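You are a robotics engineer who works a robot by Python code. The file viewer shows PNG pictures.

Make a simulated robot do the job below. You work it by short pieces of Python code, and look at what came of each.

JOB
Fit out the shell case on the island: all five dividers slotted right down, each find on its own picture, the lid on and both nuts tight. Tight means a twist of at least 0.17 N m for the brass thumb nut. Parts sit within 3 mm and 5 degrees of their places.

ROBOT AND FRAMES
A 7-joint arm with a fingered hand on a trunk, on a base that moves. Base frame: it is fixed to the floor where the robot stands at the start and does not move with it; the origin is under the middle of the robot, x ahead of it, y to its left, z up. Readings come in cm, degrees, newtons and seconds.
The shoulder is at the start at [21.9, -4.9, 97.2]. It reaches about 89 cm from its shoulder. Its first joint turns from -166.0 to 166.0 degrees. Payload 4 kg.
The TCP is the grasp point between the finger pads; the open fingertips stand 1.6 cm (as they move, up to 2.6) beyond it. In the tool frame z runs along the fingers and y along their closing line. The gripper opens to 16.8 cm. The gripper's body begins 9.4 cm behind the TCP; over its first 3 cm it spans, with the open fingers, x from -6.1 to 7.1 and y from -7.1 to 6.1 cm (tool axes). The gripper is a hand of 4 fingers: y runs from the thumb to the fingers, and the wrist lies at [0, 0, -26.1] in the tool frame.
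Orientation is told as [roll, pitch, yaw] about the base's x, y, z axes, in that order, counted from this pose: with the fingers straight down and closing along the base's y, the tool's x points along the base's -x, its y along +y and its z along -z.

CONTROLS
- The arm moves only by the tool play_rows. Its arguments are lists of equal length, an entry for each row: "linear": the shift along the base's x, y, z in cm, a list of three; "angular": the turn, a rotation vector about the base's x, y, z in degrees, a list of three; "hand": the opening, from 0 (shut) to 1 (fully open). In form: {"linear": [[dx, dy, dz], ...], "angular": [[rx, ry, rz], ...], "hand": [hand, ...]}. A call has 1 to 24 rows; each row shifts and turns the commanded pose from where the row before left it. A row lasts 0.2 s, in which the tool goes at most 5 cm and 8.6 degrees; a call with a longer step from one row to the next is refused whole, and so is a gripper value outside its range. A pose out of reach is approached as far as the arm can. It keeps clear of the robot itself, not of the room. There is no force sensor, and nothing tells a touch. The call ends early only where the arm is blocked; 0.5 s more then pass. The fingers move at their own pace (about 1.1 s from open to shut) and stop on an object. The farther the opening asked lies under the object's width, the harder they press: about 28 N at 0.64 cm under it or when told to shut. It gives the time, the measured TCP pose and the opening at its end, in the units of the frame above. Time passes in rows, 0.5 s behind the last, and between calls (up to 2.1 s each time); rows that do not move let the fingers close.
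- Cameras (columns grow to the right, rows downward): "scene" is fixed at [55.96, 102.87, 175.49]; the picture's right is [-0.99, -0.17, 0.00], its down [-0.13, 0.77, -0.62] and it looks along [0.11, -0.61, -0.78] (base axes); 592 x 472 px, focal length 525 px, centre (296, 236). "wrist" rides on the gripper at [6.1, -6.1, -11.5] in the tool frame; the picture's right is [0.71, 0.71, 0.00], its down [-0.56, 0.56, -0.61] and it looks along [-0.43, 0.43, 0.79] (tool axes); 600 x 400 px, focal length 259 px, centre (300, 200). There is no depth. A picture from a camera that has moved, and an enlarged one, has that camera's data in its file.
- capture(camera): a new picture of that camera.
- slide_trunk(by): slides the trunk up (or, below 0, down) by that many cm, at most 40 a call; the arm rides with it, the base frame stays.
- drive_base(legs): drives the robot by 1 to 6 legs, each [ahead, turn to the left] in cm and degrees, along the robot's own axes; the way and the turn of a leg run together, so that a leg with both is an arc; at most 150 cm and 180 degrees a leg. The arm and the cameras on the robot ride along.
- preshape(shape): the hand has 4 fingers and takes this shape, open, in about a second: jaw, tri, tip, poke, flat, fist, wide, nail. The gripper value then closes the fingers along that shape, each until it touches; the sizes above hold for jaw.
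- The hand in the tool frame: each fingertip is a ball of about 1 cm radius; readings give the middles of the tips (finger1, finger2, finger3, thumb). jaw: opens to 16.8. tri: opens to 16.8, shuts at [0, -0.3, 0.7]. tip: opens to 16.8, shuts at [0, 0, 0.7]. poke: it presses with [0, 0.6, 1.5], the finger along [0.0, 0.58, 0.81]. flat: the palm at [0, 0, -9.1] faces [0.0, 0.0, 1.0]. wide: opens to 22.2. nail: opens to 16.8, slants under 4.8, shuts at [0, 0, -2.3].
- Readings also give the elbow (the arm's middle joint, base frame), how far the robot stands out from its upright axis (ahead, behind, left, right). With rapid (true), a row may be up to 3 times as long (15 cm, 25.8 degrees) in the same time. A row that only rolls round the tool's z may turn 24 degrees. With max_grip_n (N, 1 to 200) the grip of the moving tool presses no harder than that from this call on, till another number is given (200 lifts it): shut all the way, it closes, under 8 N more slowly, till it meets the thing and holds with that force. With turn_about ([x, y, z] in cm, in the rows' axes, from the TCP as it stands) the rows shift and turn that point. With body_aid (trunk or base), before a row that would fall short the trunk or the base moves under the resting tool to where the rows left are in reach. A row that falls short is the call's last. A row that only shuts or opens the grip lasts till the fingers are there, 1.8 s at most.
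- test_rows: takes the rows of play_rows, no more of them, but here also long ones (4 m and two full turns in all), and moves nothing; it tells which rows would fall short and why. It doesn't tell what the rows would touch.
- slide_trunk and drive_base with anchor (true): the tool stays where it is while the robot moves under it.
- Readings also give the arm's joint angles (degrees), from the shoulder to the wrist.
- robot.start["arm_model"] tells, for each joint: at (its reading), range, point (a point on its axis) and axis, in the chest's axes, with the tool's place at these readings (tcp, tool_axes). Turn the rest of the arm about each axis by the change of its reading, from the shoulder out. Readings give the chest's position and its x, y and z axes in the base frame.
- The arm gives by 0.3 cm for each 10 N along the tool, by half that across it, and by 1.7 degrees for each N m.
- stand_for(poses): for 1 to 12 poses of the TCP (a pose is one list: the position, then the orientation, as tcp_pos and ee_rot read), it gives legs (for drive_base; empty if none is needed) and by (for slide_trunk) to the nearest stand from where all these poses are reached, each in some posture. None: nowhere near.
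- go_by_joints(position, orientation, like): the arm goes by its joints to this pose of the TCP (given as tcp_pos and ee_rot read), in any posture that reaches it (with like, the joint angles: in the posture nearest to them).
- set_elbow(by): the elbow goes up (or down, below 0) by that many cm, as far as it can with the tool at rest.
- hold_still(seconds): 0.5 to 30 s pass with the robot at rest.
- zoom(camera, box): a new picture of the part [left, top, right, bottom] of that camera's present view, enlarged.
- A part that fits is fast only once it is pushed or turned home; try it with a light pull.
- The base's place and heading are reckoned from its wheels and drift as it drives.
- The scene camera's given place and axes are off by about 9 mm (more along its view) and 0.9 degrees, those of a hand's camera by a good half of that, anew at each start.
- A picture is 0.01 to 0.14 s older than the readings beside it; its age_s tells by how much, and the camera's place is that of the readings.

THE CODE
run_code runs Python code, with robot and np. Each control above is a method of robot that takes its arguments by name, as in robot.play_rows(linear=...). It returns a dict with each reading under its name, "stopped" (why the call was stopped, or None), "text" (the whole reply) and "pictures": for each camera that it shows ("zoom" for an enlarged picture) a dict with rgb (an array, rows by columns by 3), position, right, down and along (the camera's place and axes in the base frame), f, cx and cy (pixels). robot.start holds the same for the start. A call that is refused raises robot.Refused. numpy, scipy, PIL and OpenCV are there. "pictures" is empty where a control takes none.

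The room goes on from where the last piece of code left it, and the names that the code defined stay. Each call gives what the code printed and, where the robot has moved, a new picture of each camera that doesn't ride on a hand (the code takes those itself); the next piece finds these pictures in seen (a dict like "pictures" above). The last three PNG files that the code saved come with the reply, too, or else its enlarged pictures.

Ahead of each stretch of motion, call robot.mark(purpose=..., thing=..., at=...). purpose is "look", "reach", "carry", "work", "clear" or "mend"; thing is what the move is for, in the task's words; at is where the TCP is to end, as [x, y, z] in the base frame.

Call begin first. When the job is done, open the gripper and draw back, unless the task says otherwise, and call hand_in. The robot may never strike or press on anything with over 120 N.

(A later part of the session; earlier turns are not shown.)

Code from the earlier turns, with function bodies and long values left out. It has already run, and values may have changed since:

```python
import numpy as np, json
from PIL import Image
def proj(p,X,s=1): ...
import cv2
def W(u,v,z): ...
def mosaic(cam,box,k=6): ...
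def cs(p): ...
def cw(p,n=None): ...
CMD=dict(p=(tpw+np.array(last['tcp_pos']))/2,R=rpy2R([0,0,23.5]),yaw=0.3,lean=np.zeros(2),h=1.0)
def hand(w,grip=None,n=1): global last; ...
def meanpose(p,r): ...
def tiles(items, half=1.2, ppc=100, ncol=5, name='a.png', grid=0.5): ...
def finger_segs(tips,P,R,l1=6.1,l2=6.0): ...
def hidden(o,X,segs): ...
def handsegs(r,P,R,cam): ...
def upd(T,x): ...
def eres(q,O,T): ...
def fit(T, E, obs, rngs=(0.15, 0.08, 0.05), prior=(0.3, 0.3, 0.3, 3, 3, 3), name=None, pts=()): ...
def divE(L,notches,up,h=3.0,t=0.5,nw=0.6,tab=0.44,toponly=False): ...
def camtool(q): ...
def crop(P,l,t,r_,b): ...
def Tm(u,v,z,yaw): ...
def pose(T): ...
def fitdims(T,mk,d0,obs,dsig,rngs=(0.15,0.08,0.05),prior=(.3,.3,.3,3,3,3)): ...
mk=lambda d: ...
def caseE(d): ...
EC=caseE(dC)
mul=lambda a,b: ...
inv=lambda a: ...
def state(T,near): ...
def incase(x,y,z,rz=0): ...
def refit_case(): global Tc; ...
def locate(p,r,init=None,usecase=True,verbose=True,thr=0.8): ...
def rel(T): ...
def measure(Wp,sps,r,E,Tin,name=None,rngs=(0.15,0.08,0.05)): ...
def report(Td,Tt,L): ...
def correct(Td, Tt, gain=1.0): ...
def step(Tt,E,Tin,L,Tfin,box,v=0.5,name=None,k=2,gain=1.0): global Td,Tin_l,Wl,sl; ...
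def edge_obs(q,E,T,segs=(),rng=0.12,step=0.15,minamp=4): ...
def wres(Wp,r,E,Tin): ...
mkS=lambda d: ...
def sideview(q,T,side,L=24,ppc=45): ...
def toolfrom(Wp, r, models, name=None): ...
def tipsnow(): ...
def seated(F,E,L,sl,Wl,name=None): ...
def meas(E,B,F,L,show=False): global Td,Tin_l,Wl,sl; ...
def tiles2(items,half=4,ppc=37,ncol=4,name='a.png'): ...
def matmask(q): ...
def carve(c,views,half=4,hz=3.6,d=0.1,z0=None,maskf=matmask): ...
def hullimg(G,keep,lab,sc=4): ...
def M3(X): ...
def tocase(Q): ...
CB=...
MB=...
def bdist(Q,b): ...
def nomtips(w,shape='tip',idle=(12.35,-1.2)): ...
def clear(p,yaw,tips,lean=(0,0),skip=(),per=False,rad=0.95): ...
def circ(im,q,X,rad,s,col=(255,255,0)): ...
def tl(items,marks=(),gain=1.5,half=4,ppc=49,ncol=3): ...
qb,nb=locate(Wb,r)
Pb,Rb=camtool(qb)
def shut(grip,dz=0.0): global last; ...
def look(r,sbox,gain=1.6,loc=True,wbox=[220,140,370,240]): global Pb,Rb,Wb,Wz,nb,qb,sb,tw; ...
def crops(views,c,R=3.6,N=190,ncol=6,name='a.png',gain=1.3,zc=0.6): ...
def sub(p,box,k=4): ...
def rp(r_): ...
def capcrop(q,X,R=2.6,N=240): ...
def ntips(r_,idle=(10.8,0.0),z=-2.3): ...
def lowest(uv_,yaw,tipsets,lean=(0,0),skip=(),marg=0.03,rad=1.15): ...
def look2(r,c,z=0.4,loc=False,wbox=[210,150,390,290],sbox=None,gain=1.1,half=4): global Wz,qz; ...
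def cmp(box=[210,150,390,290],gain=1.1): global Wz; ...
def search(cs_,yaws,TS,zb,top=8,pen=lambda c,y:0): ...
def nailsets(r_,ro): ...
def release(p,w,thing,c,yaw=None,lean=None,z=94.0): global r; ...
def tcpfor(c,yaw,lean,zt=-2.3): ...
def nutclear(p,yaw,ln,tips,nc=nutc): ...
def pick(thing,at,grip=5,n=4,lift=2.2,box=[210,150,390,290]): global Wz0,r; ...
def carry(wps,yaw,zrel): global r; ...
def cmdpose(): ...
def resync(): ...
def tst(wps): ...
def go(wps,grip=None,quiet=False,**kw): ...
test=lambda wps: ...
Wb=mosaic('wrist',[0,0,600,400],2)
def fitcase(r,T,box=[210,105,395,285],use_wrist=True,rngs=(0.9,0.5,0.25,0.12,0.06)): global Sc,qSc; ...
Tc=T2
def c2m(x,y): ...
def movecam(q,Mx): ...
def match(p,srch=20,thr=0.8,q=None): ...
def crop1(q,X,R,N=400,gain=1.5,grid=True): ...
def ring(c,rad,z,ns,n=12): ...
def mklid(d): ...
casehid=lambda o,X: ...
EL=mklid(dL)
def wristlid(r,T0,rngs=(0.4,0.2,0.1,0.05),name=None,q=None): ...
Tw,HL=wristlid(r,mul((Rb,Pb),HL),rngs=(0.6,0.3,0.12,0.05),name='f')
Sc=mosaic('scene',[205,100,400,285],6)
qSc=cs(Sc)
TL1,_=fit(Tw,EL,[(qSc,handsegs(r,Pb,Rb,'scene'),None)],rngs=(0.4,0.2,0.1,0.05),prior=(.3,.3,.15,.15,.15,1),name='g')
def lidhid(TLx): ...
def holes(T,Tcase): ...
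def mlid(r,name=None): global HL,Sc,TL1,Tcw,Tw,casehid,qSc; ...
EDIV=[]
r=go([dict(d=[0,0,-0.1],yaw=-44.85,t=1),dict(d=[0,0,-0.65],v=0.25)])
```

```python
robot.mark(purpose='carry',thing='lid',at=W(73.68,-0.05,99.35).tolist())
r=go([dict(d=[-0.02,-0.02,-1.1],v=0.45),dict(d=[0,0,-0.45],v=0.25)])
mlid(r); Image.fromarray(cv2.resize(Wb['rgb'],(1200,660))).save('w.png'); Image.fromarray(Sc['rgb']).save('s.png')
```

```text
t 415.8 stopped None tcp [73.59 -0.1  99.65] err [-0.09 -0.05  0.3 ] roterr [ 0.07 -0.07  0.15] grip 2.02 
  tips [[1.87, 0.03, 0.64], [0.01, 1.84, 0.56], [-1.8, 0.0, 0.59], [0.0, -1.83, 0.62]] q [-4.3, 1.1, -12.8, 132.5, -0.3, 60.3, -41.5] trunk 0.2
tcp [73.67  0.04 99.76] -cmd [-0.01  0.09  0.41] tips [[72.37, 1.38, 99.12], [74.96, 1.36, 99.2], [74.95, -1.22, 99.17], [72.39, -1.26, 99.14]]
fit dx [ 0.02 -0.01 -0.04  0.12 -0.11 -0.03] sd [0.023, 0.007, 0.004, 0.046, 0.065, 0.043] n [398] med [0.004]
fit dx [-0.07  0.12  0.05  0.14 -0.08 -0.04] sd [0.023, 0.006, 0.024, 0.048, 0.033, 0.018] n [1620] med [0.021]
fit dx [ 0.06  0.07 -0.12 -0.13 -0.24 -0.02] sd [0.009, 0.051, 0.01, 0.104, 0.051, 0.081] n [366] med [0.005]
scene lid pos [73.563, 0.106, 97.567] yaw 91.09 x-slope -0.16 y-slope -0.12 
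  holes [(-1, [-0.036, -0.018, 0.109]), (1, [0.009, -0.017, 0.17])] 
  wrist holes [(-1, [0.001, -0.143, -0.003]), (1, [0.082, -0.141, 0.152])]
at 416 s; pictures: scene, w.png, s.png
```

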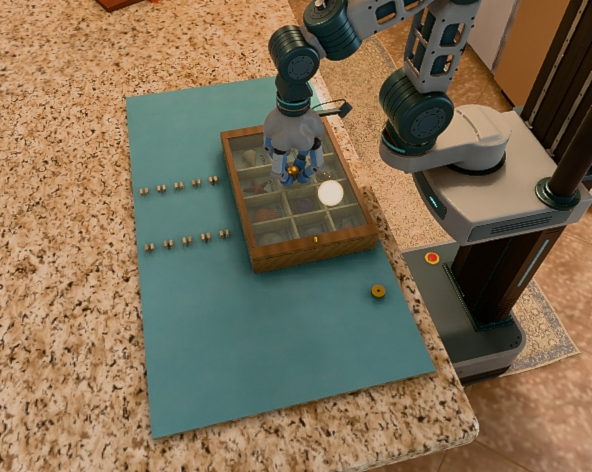

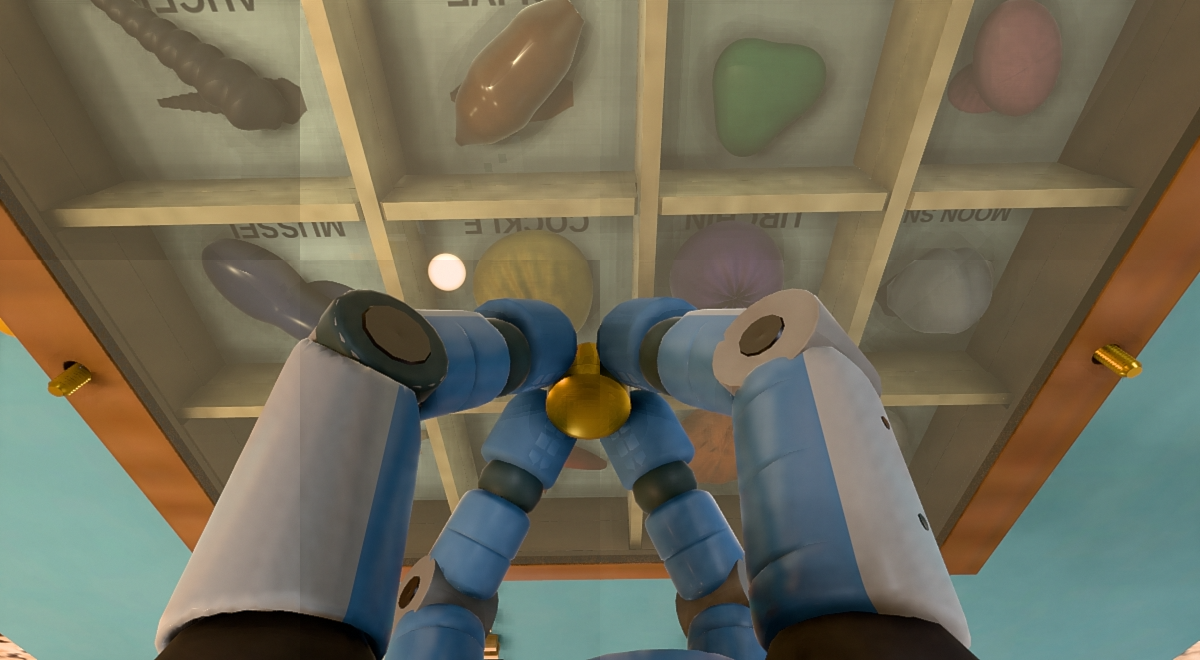

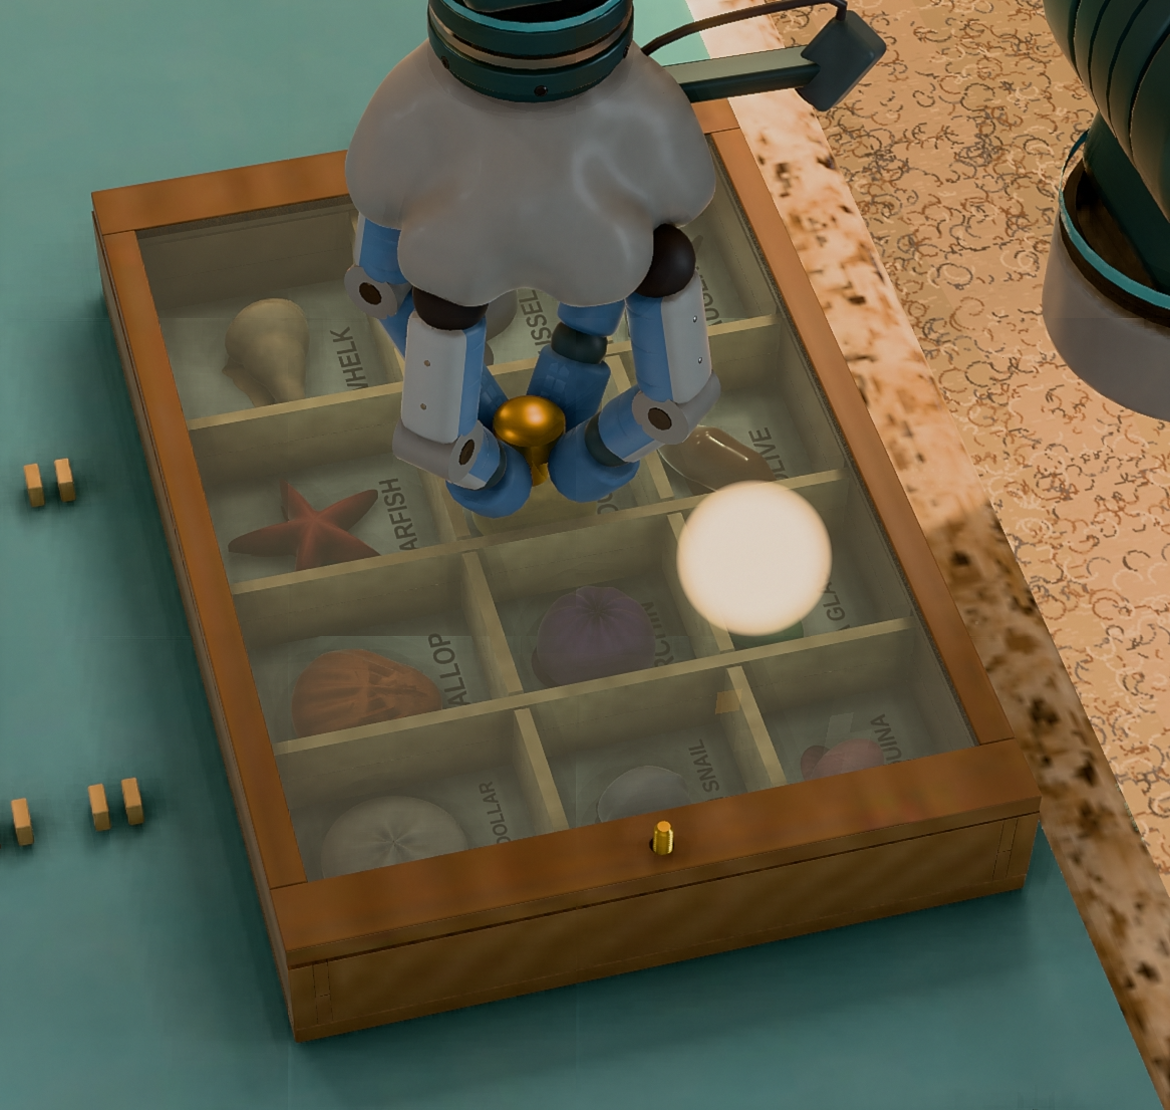

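```python
ims=[crop1(qSc,incase(x,y,0)[1],1.5,gain=2.2,grid=False) for x,y in [(17.42,11.96),(17.42,0),(17.42,-11.96),(-17.42,11.96),(0,11.96),(16.33,0)]]
Image.fromarray(np.vstack([np.hstack(ims[:3]),np.hstack(ims[3:])])).save('a.png')
ELtop=[e for e in EL if e[0][2]==0]
TL2,_=fit(TL1,ELtop,[(qSc,handsegs(r,Pb,Rb,'scene'),None)],rngs=(0.12,0.06,0.04),prior=(.3,.3,.3,.5,.5,1),name='g'); print(pose(TL2),holes(TL2,Tc))
```

```text
fit dx [ 0.07  0.02  0.07 -0.07  0.    0.12] sd [0.025, 0.006, 0.026, 0.056, 0.038, 0.019] n [1255] med [0.02]
pos [73.541, 0.032, 97.494] yaw 90.97 x-slope -0.16 y-slope -0.06 [(-1, [-0.092, -0.092, 0.035]), (1, [0.02, -0.09, 0.096])]
at 416 s; pictures: a.png, g0.png
```

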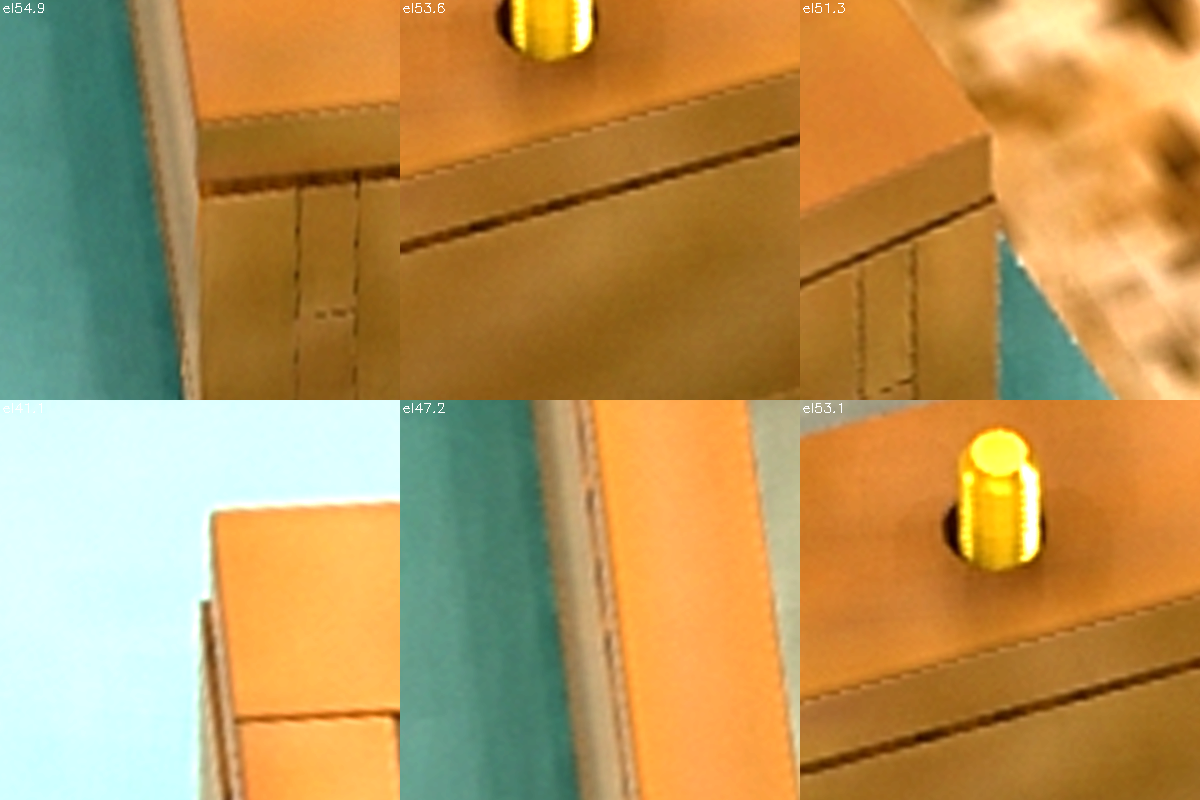

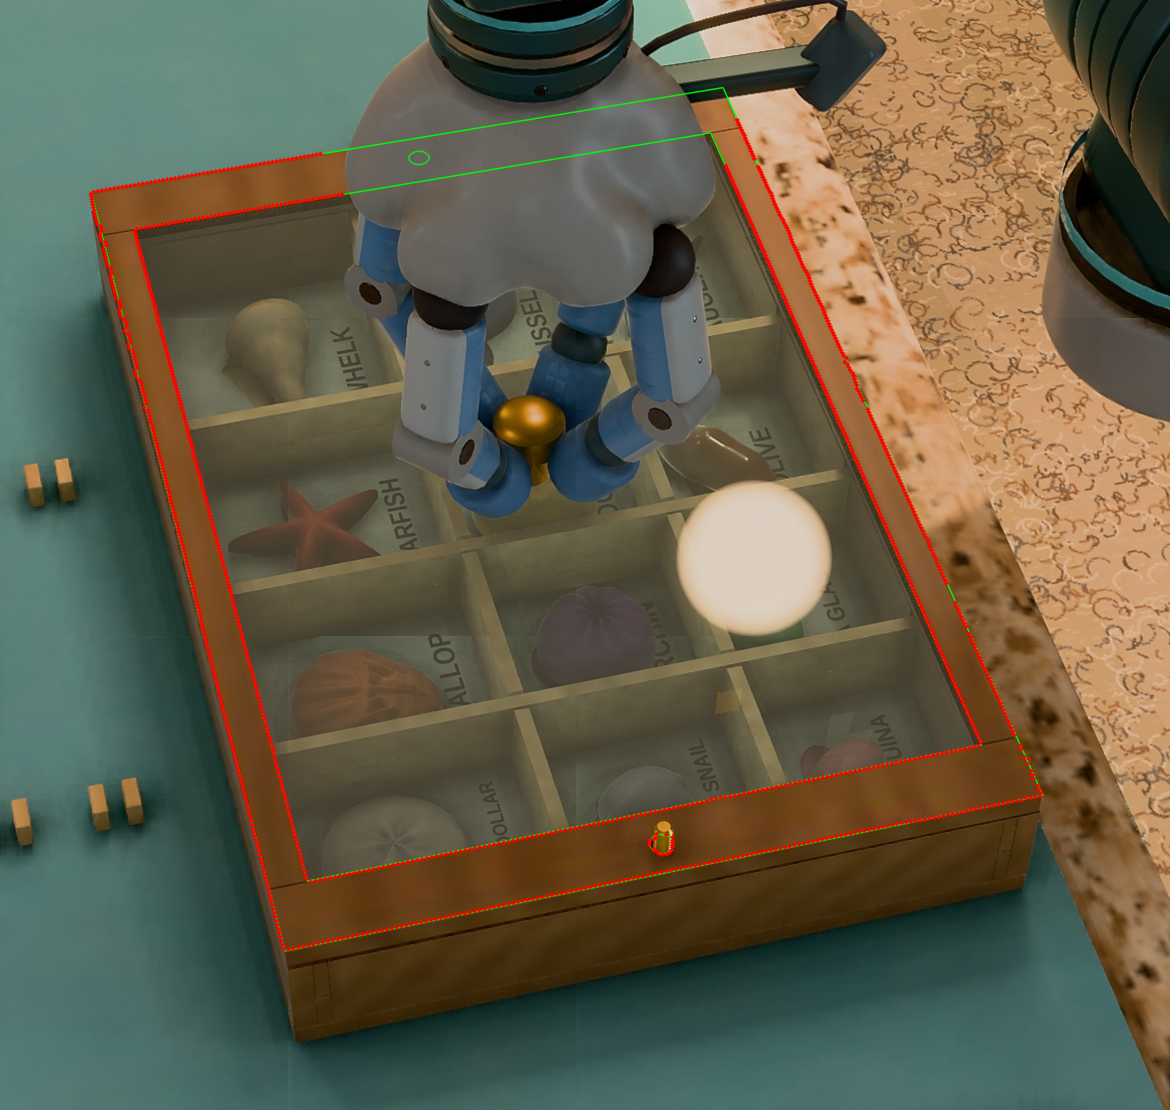

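```python
print(robot.start['arm_model'])
for k in ('wall-u','wall+u','wall-v','wall+v'): CB[k]=CB[k][:4]+(97.43,)
CB['lidtop']=(-11.96,11.96,-17.43,17.43,97.43); CB['knob']=(-1.25,1.25,-1.25,1.25,100.2); CB['stud-']=(-.3,.3,-16.63,-16.03,98.6); CB['stud+']=(-.3,.3,16.03,16.63,98.6); MB.pop('lid'); MB.pop('knob')
robot.mark(purpose='clear',thing='lid',at=W(73.65,0,102.6).tolist())
r=go([dict(d=[0,0,0.25],w=3.0,t=1),dict(w=3.9,t=1)])
robot.mark(purpose='reach',thing='brass thumb nut',at=W(64.25,27.3,94.68).tolist())
r=go([dict(d=[0,0,3.0],v=1.8),dict(p=[71.5,6.5,102.8],yaw=-27),dict(p=[65.2,24.5,101],yaw=33),dict(p=[64.25,27.3,97.2],yaw=45,v=2.2)],grip=200)
look2(r,(64.25,27.3),z=1.3,half=3,wbox=[230,130,370,240])
SN=mosaic('scene',[345,260,410,315],6); qN=cs(SN)
```

```text
{'at': [17.17, -38.02, -18.95, 97.75, -0.03, 101.19, -69.13], 'range': [[-164.0, 164.0], [-135.0, 135.0], [-84.0, 118.0], [2.0, 147.0], [-84.0, 84.0], [-115.0, 115.0], [-172.0, 172.0]], 'point': [[6.0, 0.0, -15.97], [21.86, -4.9, -7.97], [21.86, -4.9, 0.01], [17.08, -6.73, 25.98], [35.82, 0.41, 33.61], [42.68, 3.03, 35.07], [42.68, 3.03, 28.07]], 'axis': [[0.0, 0.0, -1.0], [0.0, 0.0, -1.0], [-0.356, 0.9345, 0.0], [-0.356, 0.9345, 0.0], [0.1814, 0.0691, -0.981], [-0.3564, 0.9343, -0.0001], [0.0, -0.0001, -1.0]], 'slides': [False, False, False, False, False, False, False], 'tcp': [42.68, 3.03, 8.99], 'tool_axes': [[-1.0, -0.0001, 0.0], [-0.0001, 1.0, -0.0001], [0.0, -0.0001, -1.0]]}
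t 416.9 stopped None tcp [73.59 -0.09 99.63] err [-0.09 -0.04  0.03] roterr [0.14 0.   0.15] grip 4.06 
  tips [[2.89, 0.0, 0.69], [0.06, 2.92, 0.59], [-2.93, 0.02, 0.58], [0.03, -2.85, 0.58]] q [-4.3, 1.1, -12.8, 132.5, -0.3, 60.4, -41.5] trunk 0.2
t 420.4 stopped None tcp [64.26 27.38 97.33] err [0.01 0.08 0.13] roterr [-0.14 -0.14  0.3 ] grip 4.06 
  tips [[2.89, 0.0, 0.69], [0.06, 2.92, 0.59], [-2.95, -0.06, 0.68], [0.03, -2.85, 0.58]] q [-27.7, -25.5, -2.4, 126.9, 0.3, 55.5, -82.0] trunk 0.2
tcp [64.23 27.42 97.33] -cmd [-0.02  0.12  0.13] tips [[62.2, 25.36, 96.64], [62.11, 29.42, 96.73], [66.34, 29.47, 96.64], [66.24, 25.39, 96.76]]
at 420 s; pictures: scene, a.png
```

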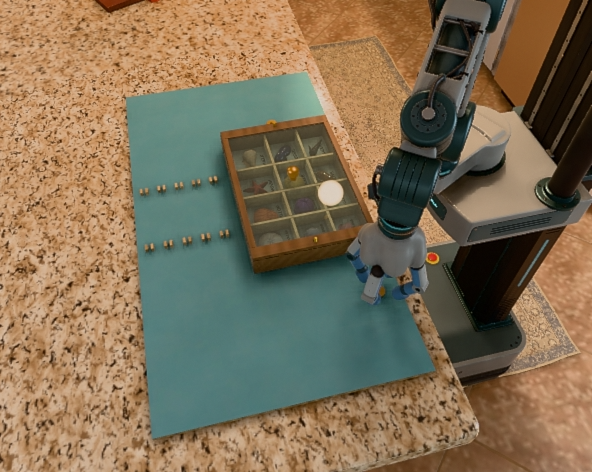

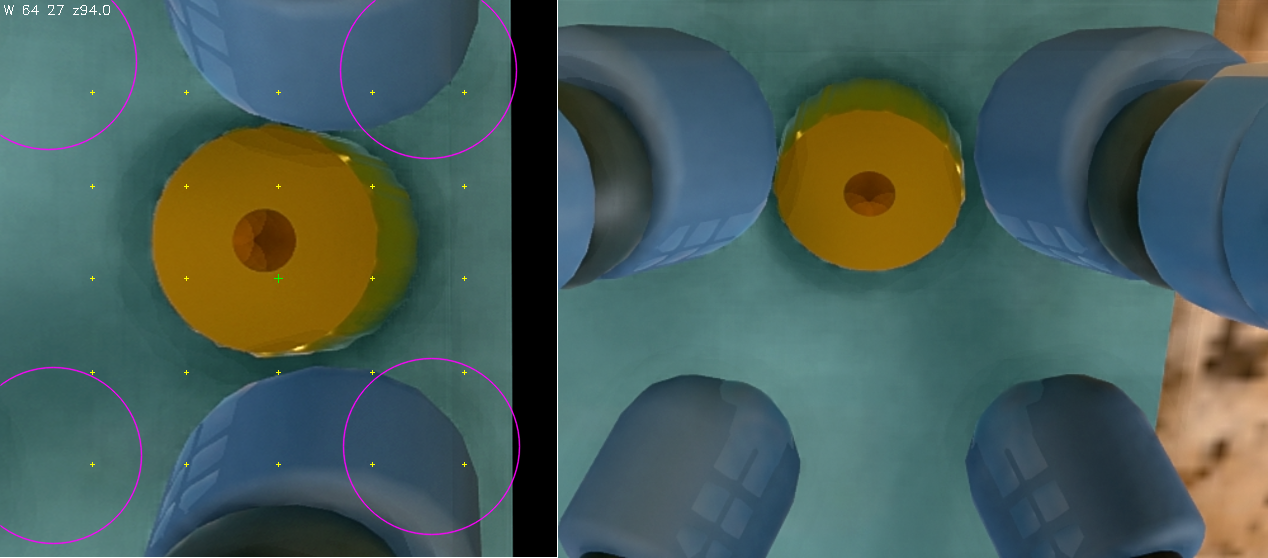

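```python
r=go([dict(p=[64.42,27.14,95.6],w=3.6,v=1.2),dict(p=[64.42,27.14,94.6],v=0.6)])
r=hand(0,grip=7,n=4)
look2(r,(64.3,27.2),z=1.17,half=3,wbox=[230,150,370,260])
```

```text
t 421.6 stopped None tcp [64.52 27.1  94.69] err [ 0.1  -0.04  0.09] roterr [-0.07 -0.07  0.2 ] grip 3.62 
  tips [[2.78, 0.02, 0.66], [0.01, 2.8, 0.7], [-2.84, 0.01, 0.73], [0.02, -2.8, 0.69]] q [-27.2, -25.7, 0.5, 129.4, 0.2, 50.0, -82.2] trunk 0.2
t 423.4 stopped None tcp [64.38 27.1  94.67] err [-0.04 -0.04  0.07] roterr [-0.07 -0.07  0.2 ] grip 2.13 
  tips [[2.04, 0.01, 0.68], [-0.02, 1.91, 0.57], [-1.87, -0.02, 0.59], [0.03, -1.85, 0.54]] q [-27.1, -25.7, 0.5, 129.6, 0.2, 49.9, -82.2] trunk 0.2
tcp [64.3  27.12 94.62] -cmd [-0.12 -0.02  0.02] tips [[62.85, 25.68, 93.93], [62.96, 28.48, 94.04], [65.63, 28.43, 94.03], [65.59, 25.79, 94.08]]
at 423 s; pictures: scene, a.png
```

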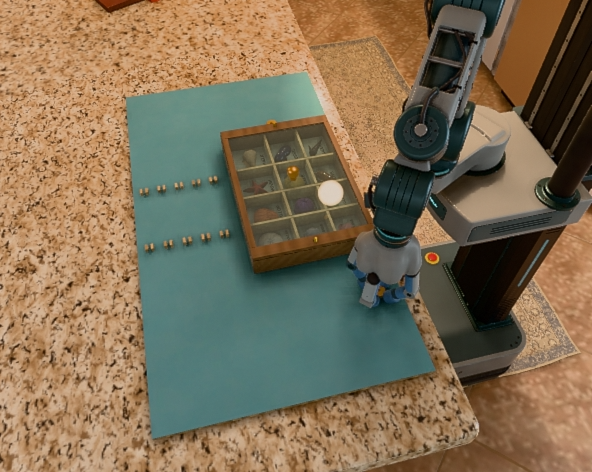

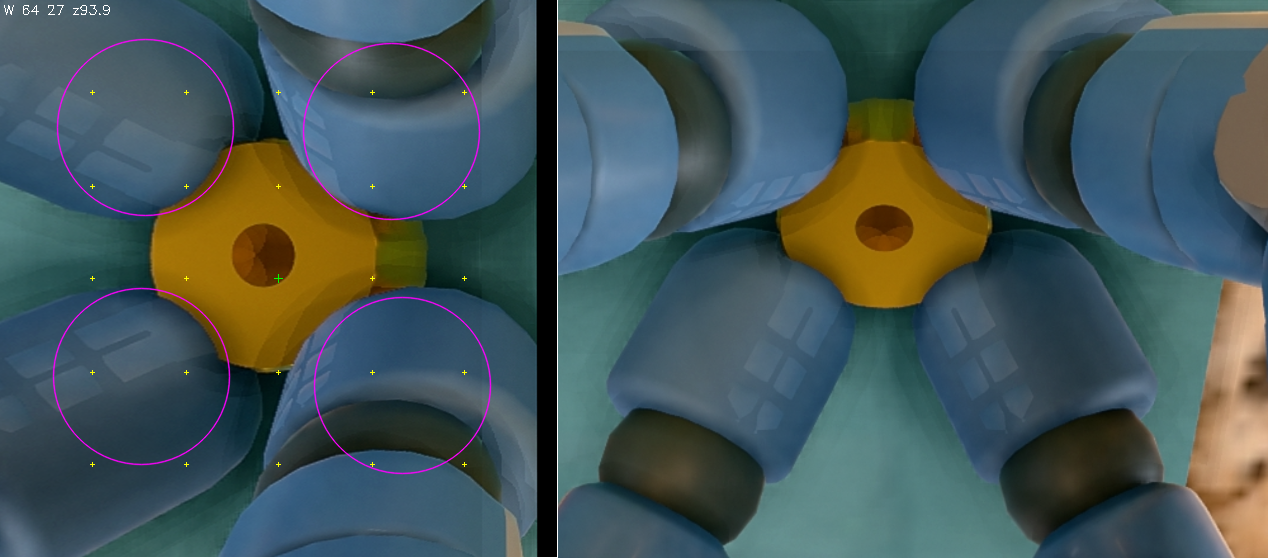

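```python
box=[230,150,370,260]
Wz0=mosaic('wrist',box,4)
ST={'+':M3(incase(16.332,0,0)[1]),'-':M3(incase(-16.332,0,0)[1])}; print(ST)
robot.mark(purpose='carry',thing='brass thumb nut',at=W(ST['+'][0],ST['+'][1],100.4).tolist())
r=go([dict(d=[0,0,0.5],t=1),dict(d=[0,0,1.8],v=0.9)])
cmp(box)
print([ (y,tst([dict(p=[66,25,101.5],yaw=70),dict(p=[ST['+'][0],ST['+'][1],101.3],yaw=y)])[0]) for y in (110,119,125,135,150)])
```

```text
{'+': array([73.25, 16.45, 96.71]), '-': array([ 73.91, -16.2 ,  96.68])}
t 424.5 stopped None tcp [64.42 27.04 96.95] err [ 0.   -0.1   0.05] roterr [-0.07 -0.07  0.2 ] grip 2.13 
  tips [[2.04, 0.01, 0.68], [-0.02, 1.91, 0.57], [-1.87, -0.02, 0.59], [0.03, -1.85, 0.54]] q [-27.2, -25.9, -2.2, 127.6, 0.2, 54.6, -82.1] trunk 0.2
[(110, True), (119, True), (125, True), (135, False), (150, True)]
at 425 s; pictures: scene, a.png
```

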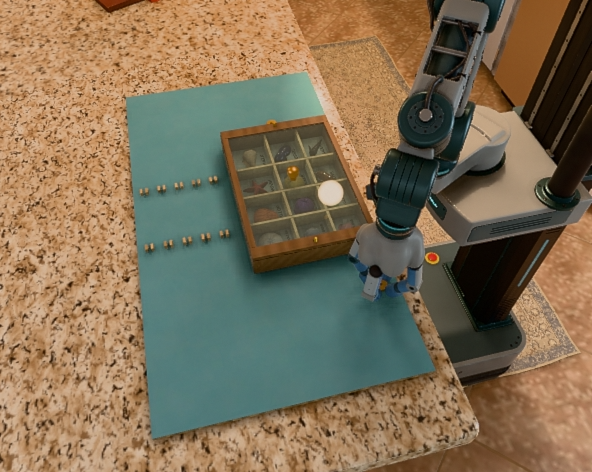

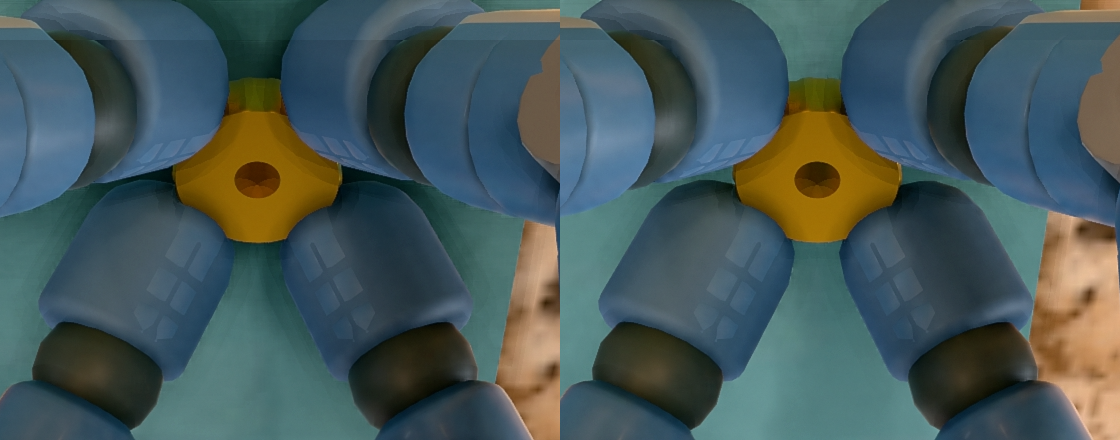

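```python
s=ST['+']
r=go([dict(p=[65.2,26.2,100.8],yaw=62,v=2.5),dict(p=[71.8,18.2,102.0],yaw=105),dict(p=[s[0],s[1],101.3],yaw=115,t=2)])
def lidloc(r,name=None):
    # wrist camera located on the lid's edges; TLf is the lid's pose in the world
    global qb,Pb,Rb,Wb,nb
    Wb=mosaic('wrist',[0,0,600,400],2); q0=cw(Wb); P_,R_=camtool(q0)
    T,_=fit(TLf,ELf,[(q0,handsegs(r,P_,R_,'wrist'),None)],rngs=(0.3,0.12,0.05),prior=(.15,.15,.15,.12,.12,.15),name=name)
    qb=movecam(q0,mul(TLf,inv(T))); Pb,Rb=camtool(qb); print('tool',pose((Rb,Pb)),'-cmd',M3(Pb-CMD['p'])); return mul(TLf,inv(T))
Sc=mosaic('scene',[205,100,400,285],6); qSc=cs(Sc)
ELf=[e for e in EL if e[0][2]==0 and np.linalg.norm(np.array(e[0])-e[1])>1]
TLf=(TL2[0],TL2[1]); 
Mx=None
Image.fromarray(Sc['rgb']).save('s.png')
Wb=mosaic('wrist',[0,0,600,400],2); Image.fromarray(Wb['rgb']).save('w.png')
```

```text
t 427.2 stopped None tcp [ 73.1   16.37 101.46] err [-0.15 -0.09  0.16] roterr [0.  0.  0.2] grip 2.13 
  tips [[2.04, 0.01, 0.68], [-0.02, 1.91, 0.57], [-1.87, -0.02, 0.59], [0.03, -1.85, 0.54]] q [-1.9, -36.0, -1.5, 117.2, 0.1, 64.3, -166.9] trunk 0.2
at 427 s; pictures: scene, s.png, w.png
```

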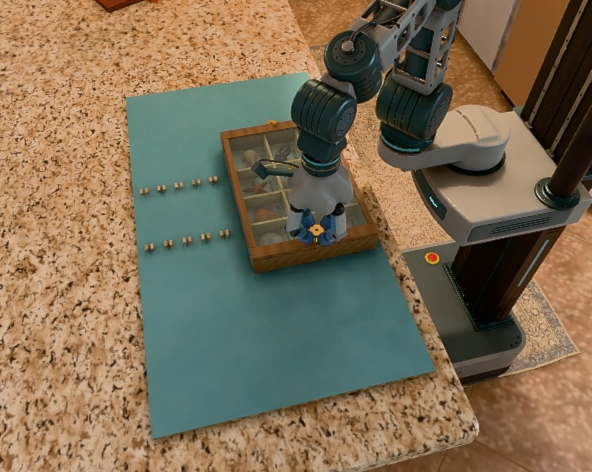

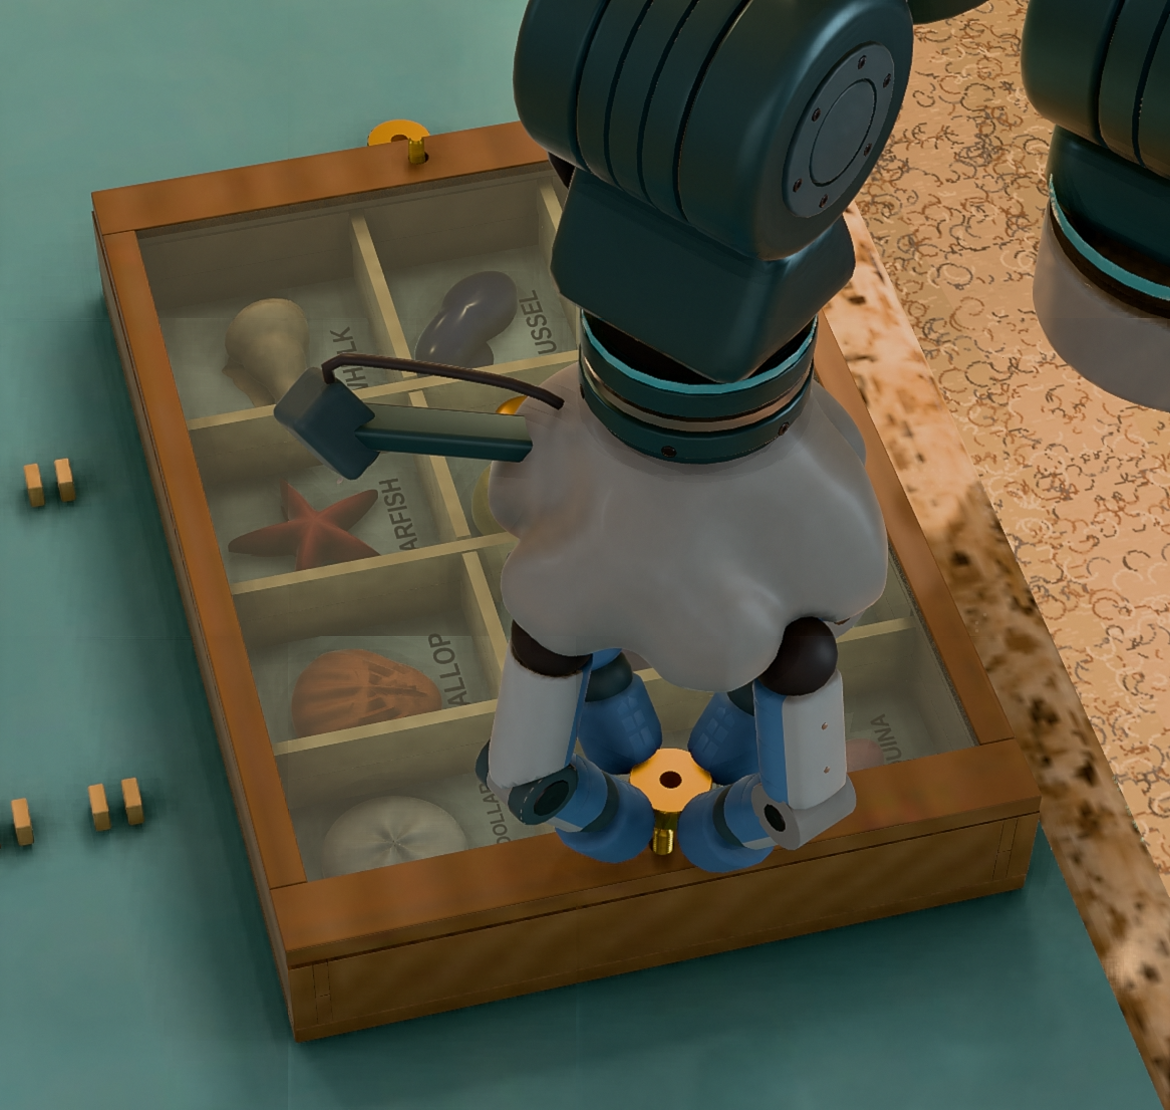

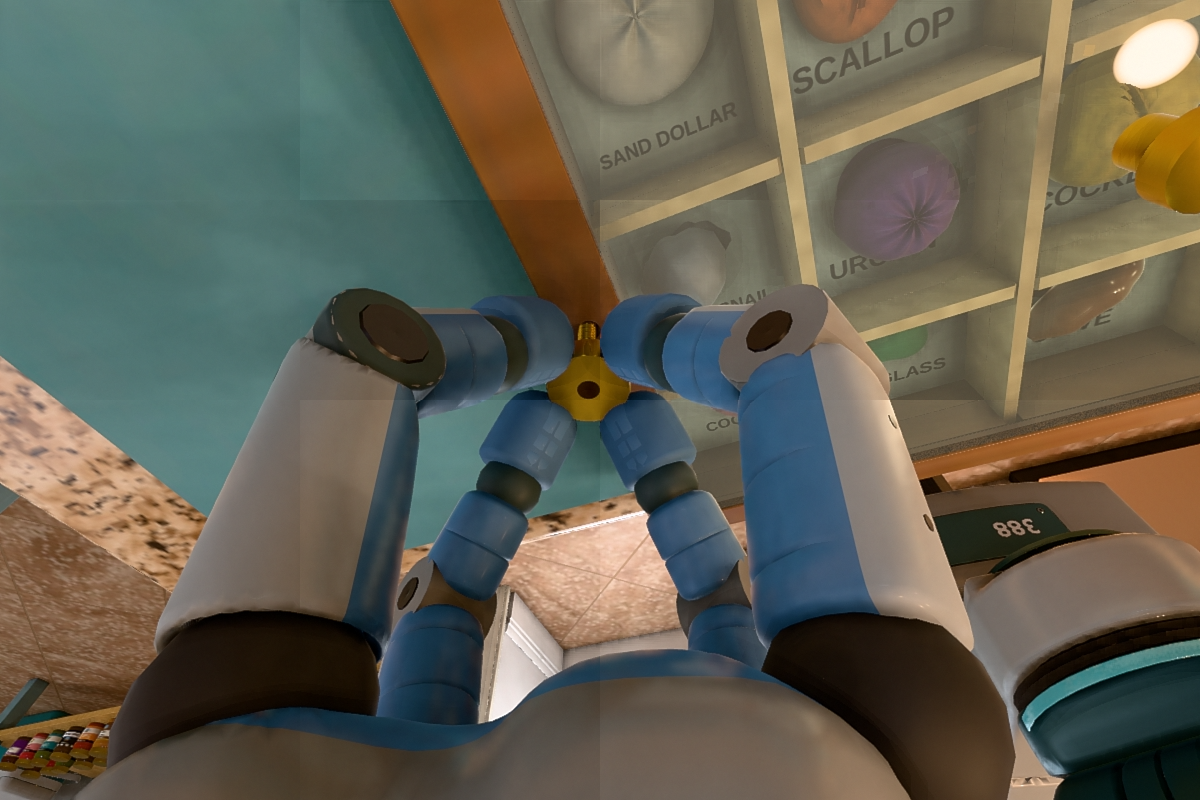

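```python
def nutviews(s,zc=99.2,R=2.0,name='a.png',gs=1.3,gw=1.5,zt=None):
    global qW6,qS6
    X=W(s[0],s[1],zc); p=proj(cs(robot.capture(camera='scene')['pictures']['scene']),X)
    qS6=cs(mosaic('scene',[int(p[0])-40,int(p[1])-35,int(p[0])+40,int(p[1])+35],6)); qW6=cw(mosaic('wrist',[245,145,345,235],6))
    ims=[]
    for q_,g in((qS6,gs),(qW6,gw)):
        N=600; im=crop1(q_,X,R,N=N,gain=g,grid=False); d=X-q_['position']; d/=np.linalg.norm(d); e1=np.cross(d,[0,0,1.]); e1/=np.linalg.norm(e1)
        for a in np.arange(-1.5,1.51,0.1):
            c=int(round(N/2+a*N/2/R-.5)); L=14 if abs(a*2-round(a*2))<1e-6 else 6; cv2.line(im,(c,N-L),(c,N),(255,255,255),1); cv2.line(im,(c,0),(c,L),(255,255,255),1)
        for y in range(0,N,12): im[y:y+2,N//2-1:N//2+1]=(255,0,255)
        cv2.putText(im,'right=%s'%np.round(M3(e1)[:2],2),(2,30),0,0.5,(255,255,255),1); ims.append(im)
    Image.fromarray(np.hstack(ims)).save(name)
nutviews(s)
```

```text
at 427 s; pictures: a.png
```

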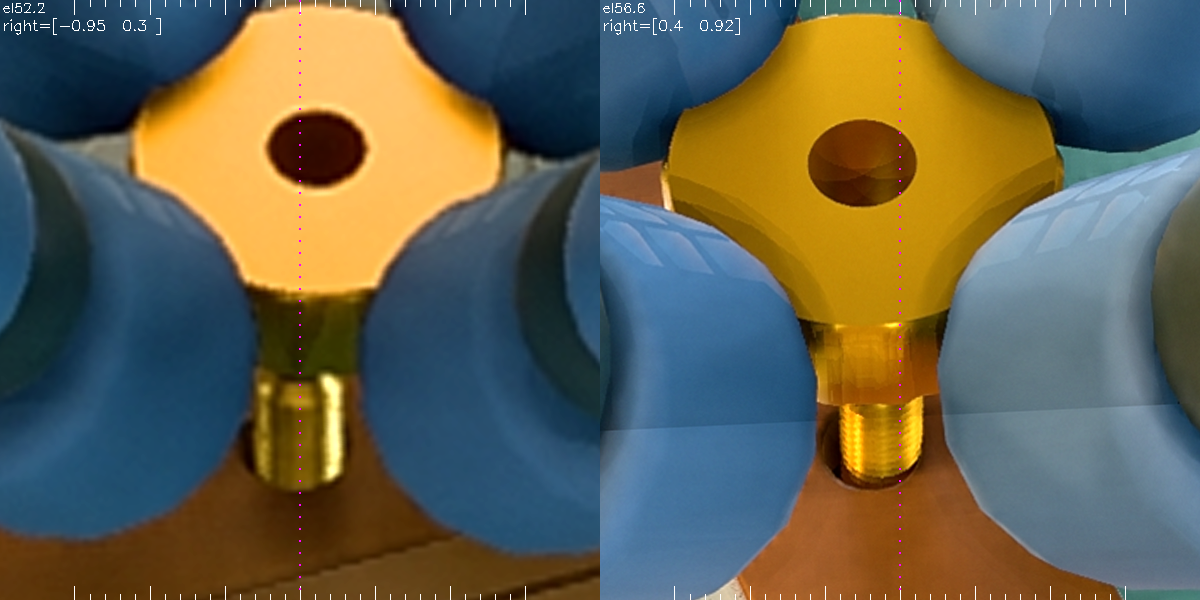

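```python
r=go([dict(d=[0.12,0.04,-0.75],t=2)])
nutviews(s,zc=98.8)
```

```text
t 427.9 stopped None tcp [ 73.42  16.58 100.48] err [ 0.05  0.08 -0.07] roterr [-0.13  0.05 -0.  ] grip 2.13 
  tips [[2.04, 0.01, 0.68], [-0.02, 1.91, 0.57], [-1.87, -0.02, 0.59], [0.03, -1.85, 0.54]] q [-1.9, -35.9, -0.5, 117.7, 0.1, 62.9, -166.9] trunk 0.2
at 428 s; pictures: scene, a.png
```

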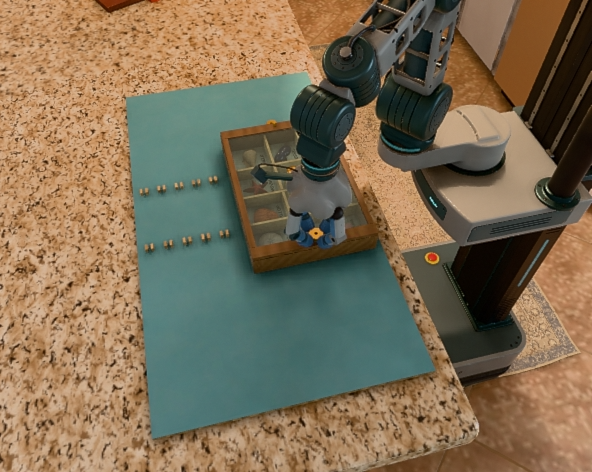

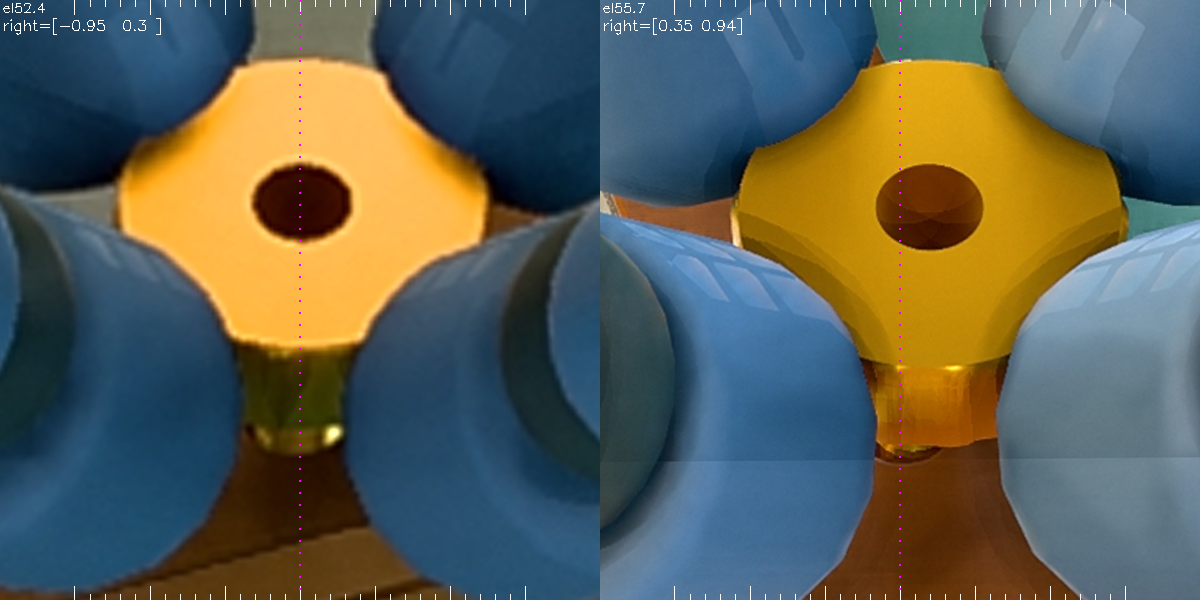

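```python
r=go([dict(d=[0,-0.08,-0.2],t=1),dict(d=[0,0,-0.3],t=1)])
nutviews(s,zc=98.8)
```

```text
t 428.6 stopped None tcp [ 73.29  16.32 100.04] err [-0.07 -0.1  -0.01] roterr [-0.13  0.05 -0.  ] grip 2.13 
  tips [[2.04, 0.01, 0.68], [-0.02, 1.91, 0.57], [-1.87, -0.02, 0.59], [0.03, -1.85, 0.54]] q [-1.7, -36.1, -0.2, 118.5, 0.1, 61.8, -166.9] trunk 0.2
at 429 s; pictures: scene, a.png
```

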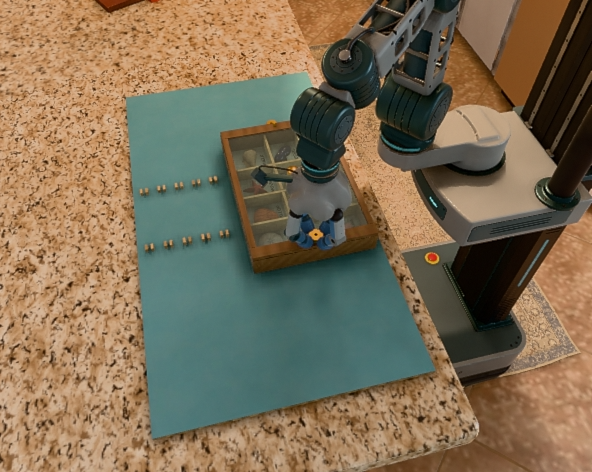

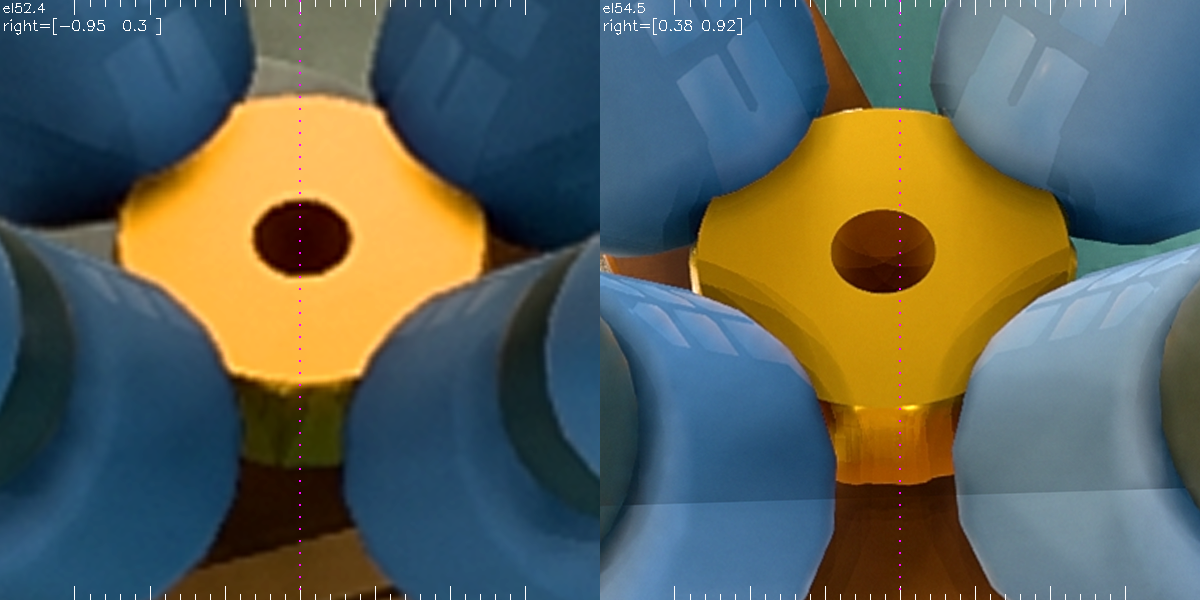

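```python
def nutpx(q,X,R=0.8):
    # centre of the nut's dark hole in a crop about X: (right, up) in cm
    N=240; im=crop1(q,X,R,N=N,gain=1.0,grid=False).astype(np.float32); im[:16,:60]=im[20,30]; g=cv2.GaussianBlur(im[...,1],(0,0),1.5)
    thr=(np.percentile(g,8)+np.percentile(g,70))/2; n,lab,st,cen=cv2.connectedComponentsWithStats((g<thr).astype(np.uint8))
    c=[i for i in range(1,n) if 3000<st[i,4]<12000 and st[i,0]>0 and st[i,1]>0 and st[i,0]+st[i,2]<N and st[i,1]+st[i,3]<N]
    if not c: return None
    i=min(c,key=lambda i:np.hypot(*(cen[i]-N/2))); return np.array([cen[i][0]+.5-N/2,N/2-cen[i][1]-.5])*2*R/N
def nutz(s,z0):
    X=W(s[0],s[1],z0); p=nutpx(qS6,X); d=X-qS6['position']; c=np.hypot(d[0],d[1])/np.linalg.norm(d)
    if p is None: print('hole not seen'); return None
    print('nut side %.3f top z %.3f'%(p[0],z0+p[1]/c)); return z0+p[1]/c
nutz(s,99.4)
r=go([dict(d=[0,0.02,-0.25],t=1)])
nutviews(s,zc=98.8); nutz(s,99.4)
```

```text
nut side 0.014 top z 99.470
t 429.1 stopped None tcp [73.32 16.4  99.94] err [-0.04 -0.03  0.14] roterr [-0.09 -0.04  0.  ] grip 2.12 
  tips [[2.04, 0.01, 0.68], [-0.02, 1.91, 0.57], [-1.87, -0.02, 0.59], [0.03, -1.85, 0.54]] q [-1.7, -36.1, -0.1, 118.7, 0.1, 61.4, -166.9] trunk 0.2
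nut side -0.004 top z 99.225
at 429 s; pictures: scene, a.png
```

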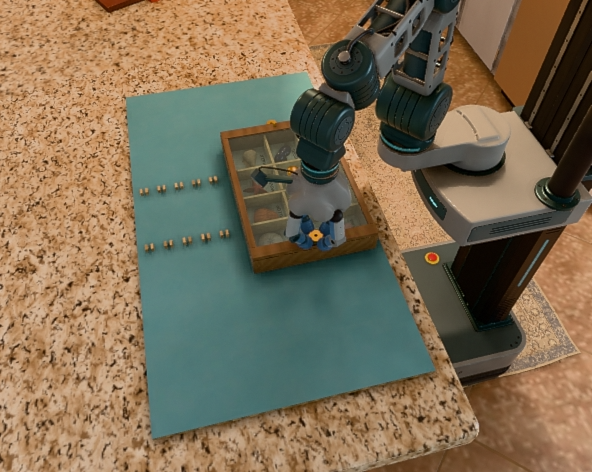

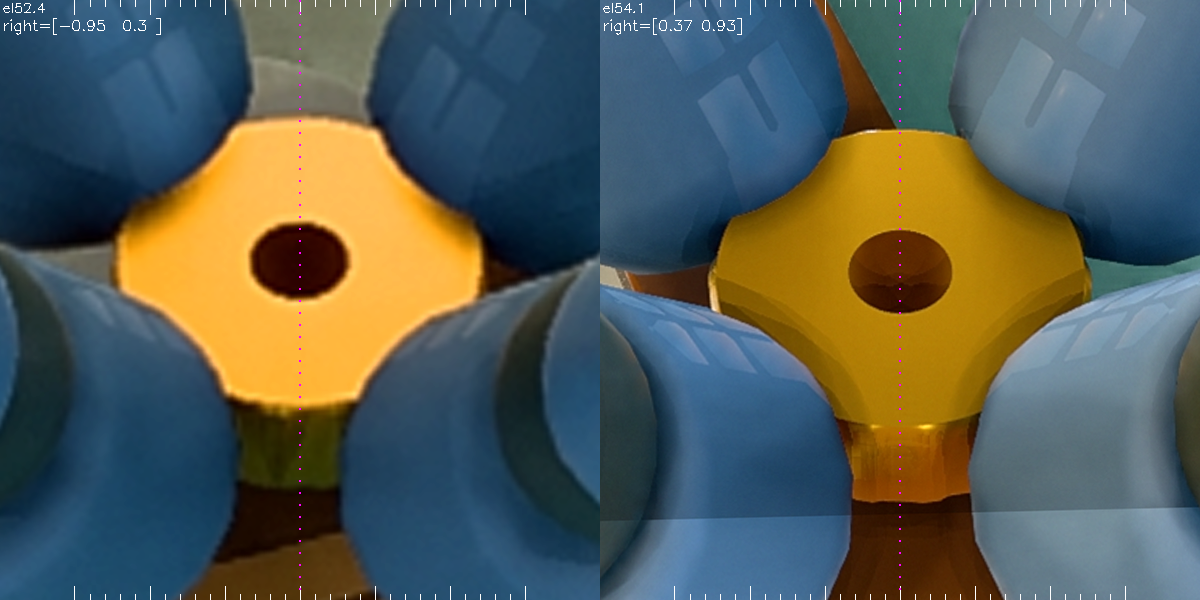

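```python
r=go([dict(d=[0,0,-0.2],t=1)])
nutviews(s,zc=98.8); nutz(s,99.1)
```

```text
t 429.5 stopped None tcp [73.29 16.4  99.89] err [-0.08 -0.03  0.29] roterr [-0.09 -0.04  0.  ] grip 2.12 
  tips [[2.04, 0.01, 0.68], [-0.02, 1.91, 0.57], [-1.87, -0.02, 0.59], [0.03, -1.85, 0.54]] q [-1.7, -36.1, 0.0, 118.8, 0.1, 61.2, -166.9] trunk 0.2
nut side -0.005 top z 99.223
at 430 s; pictures: scene, a.png
```

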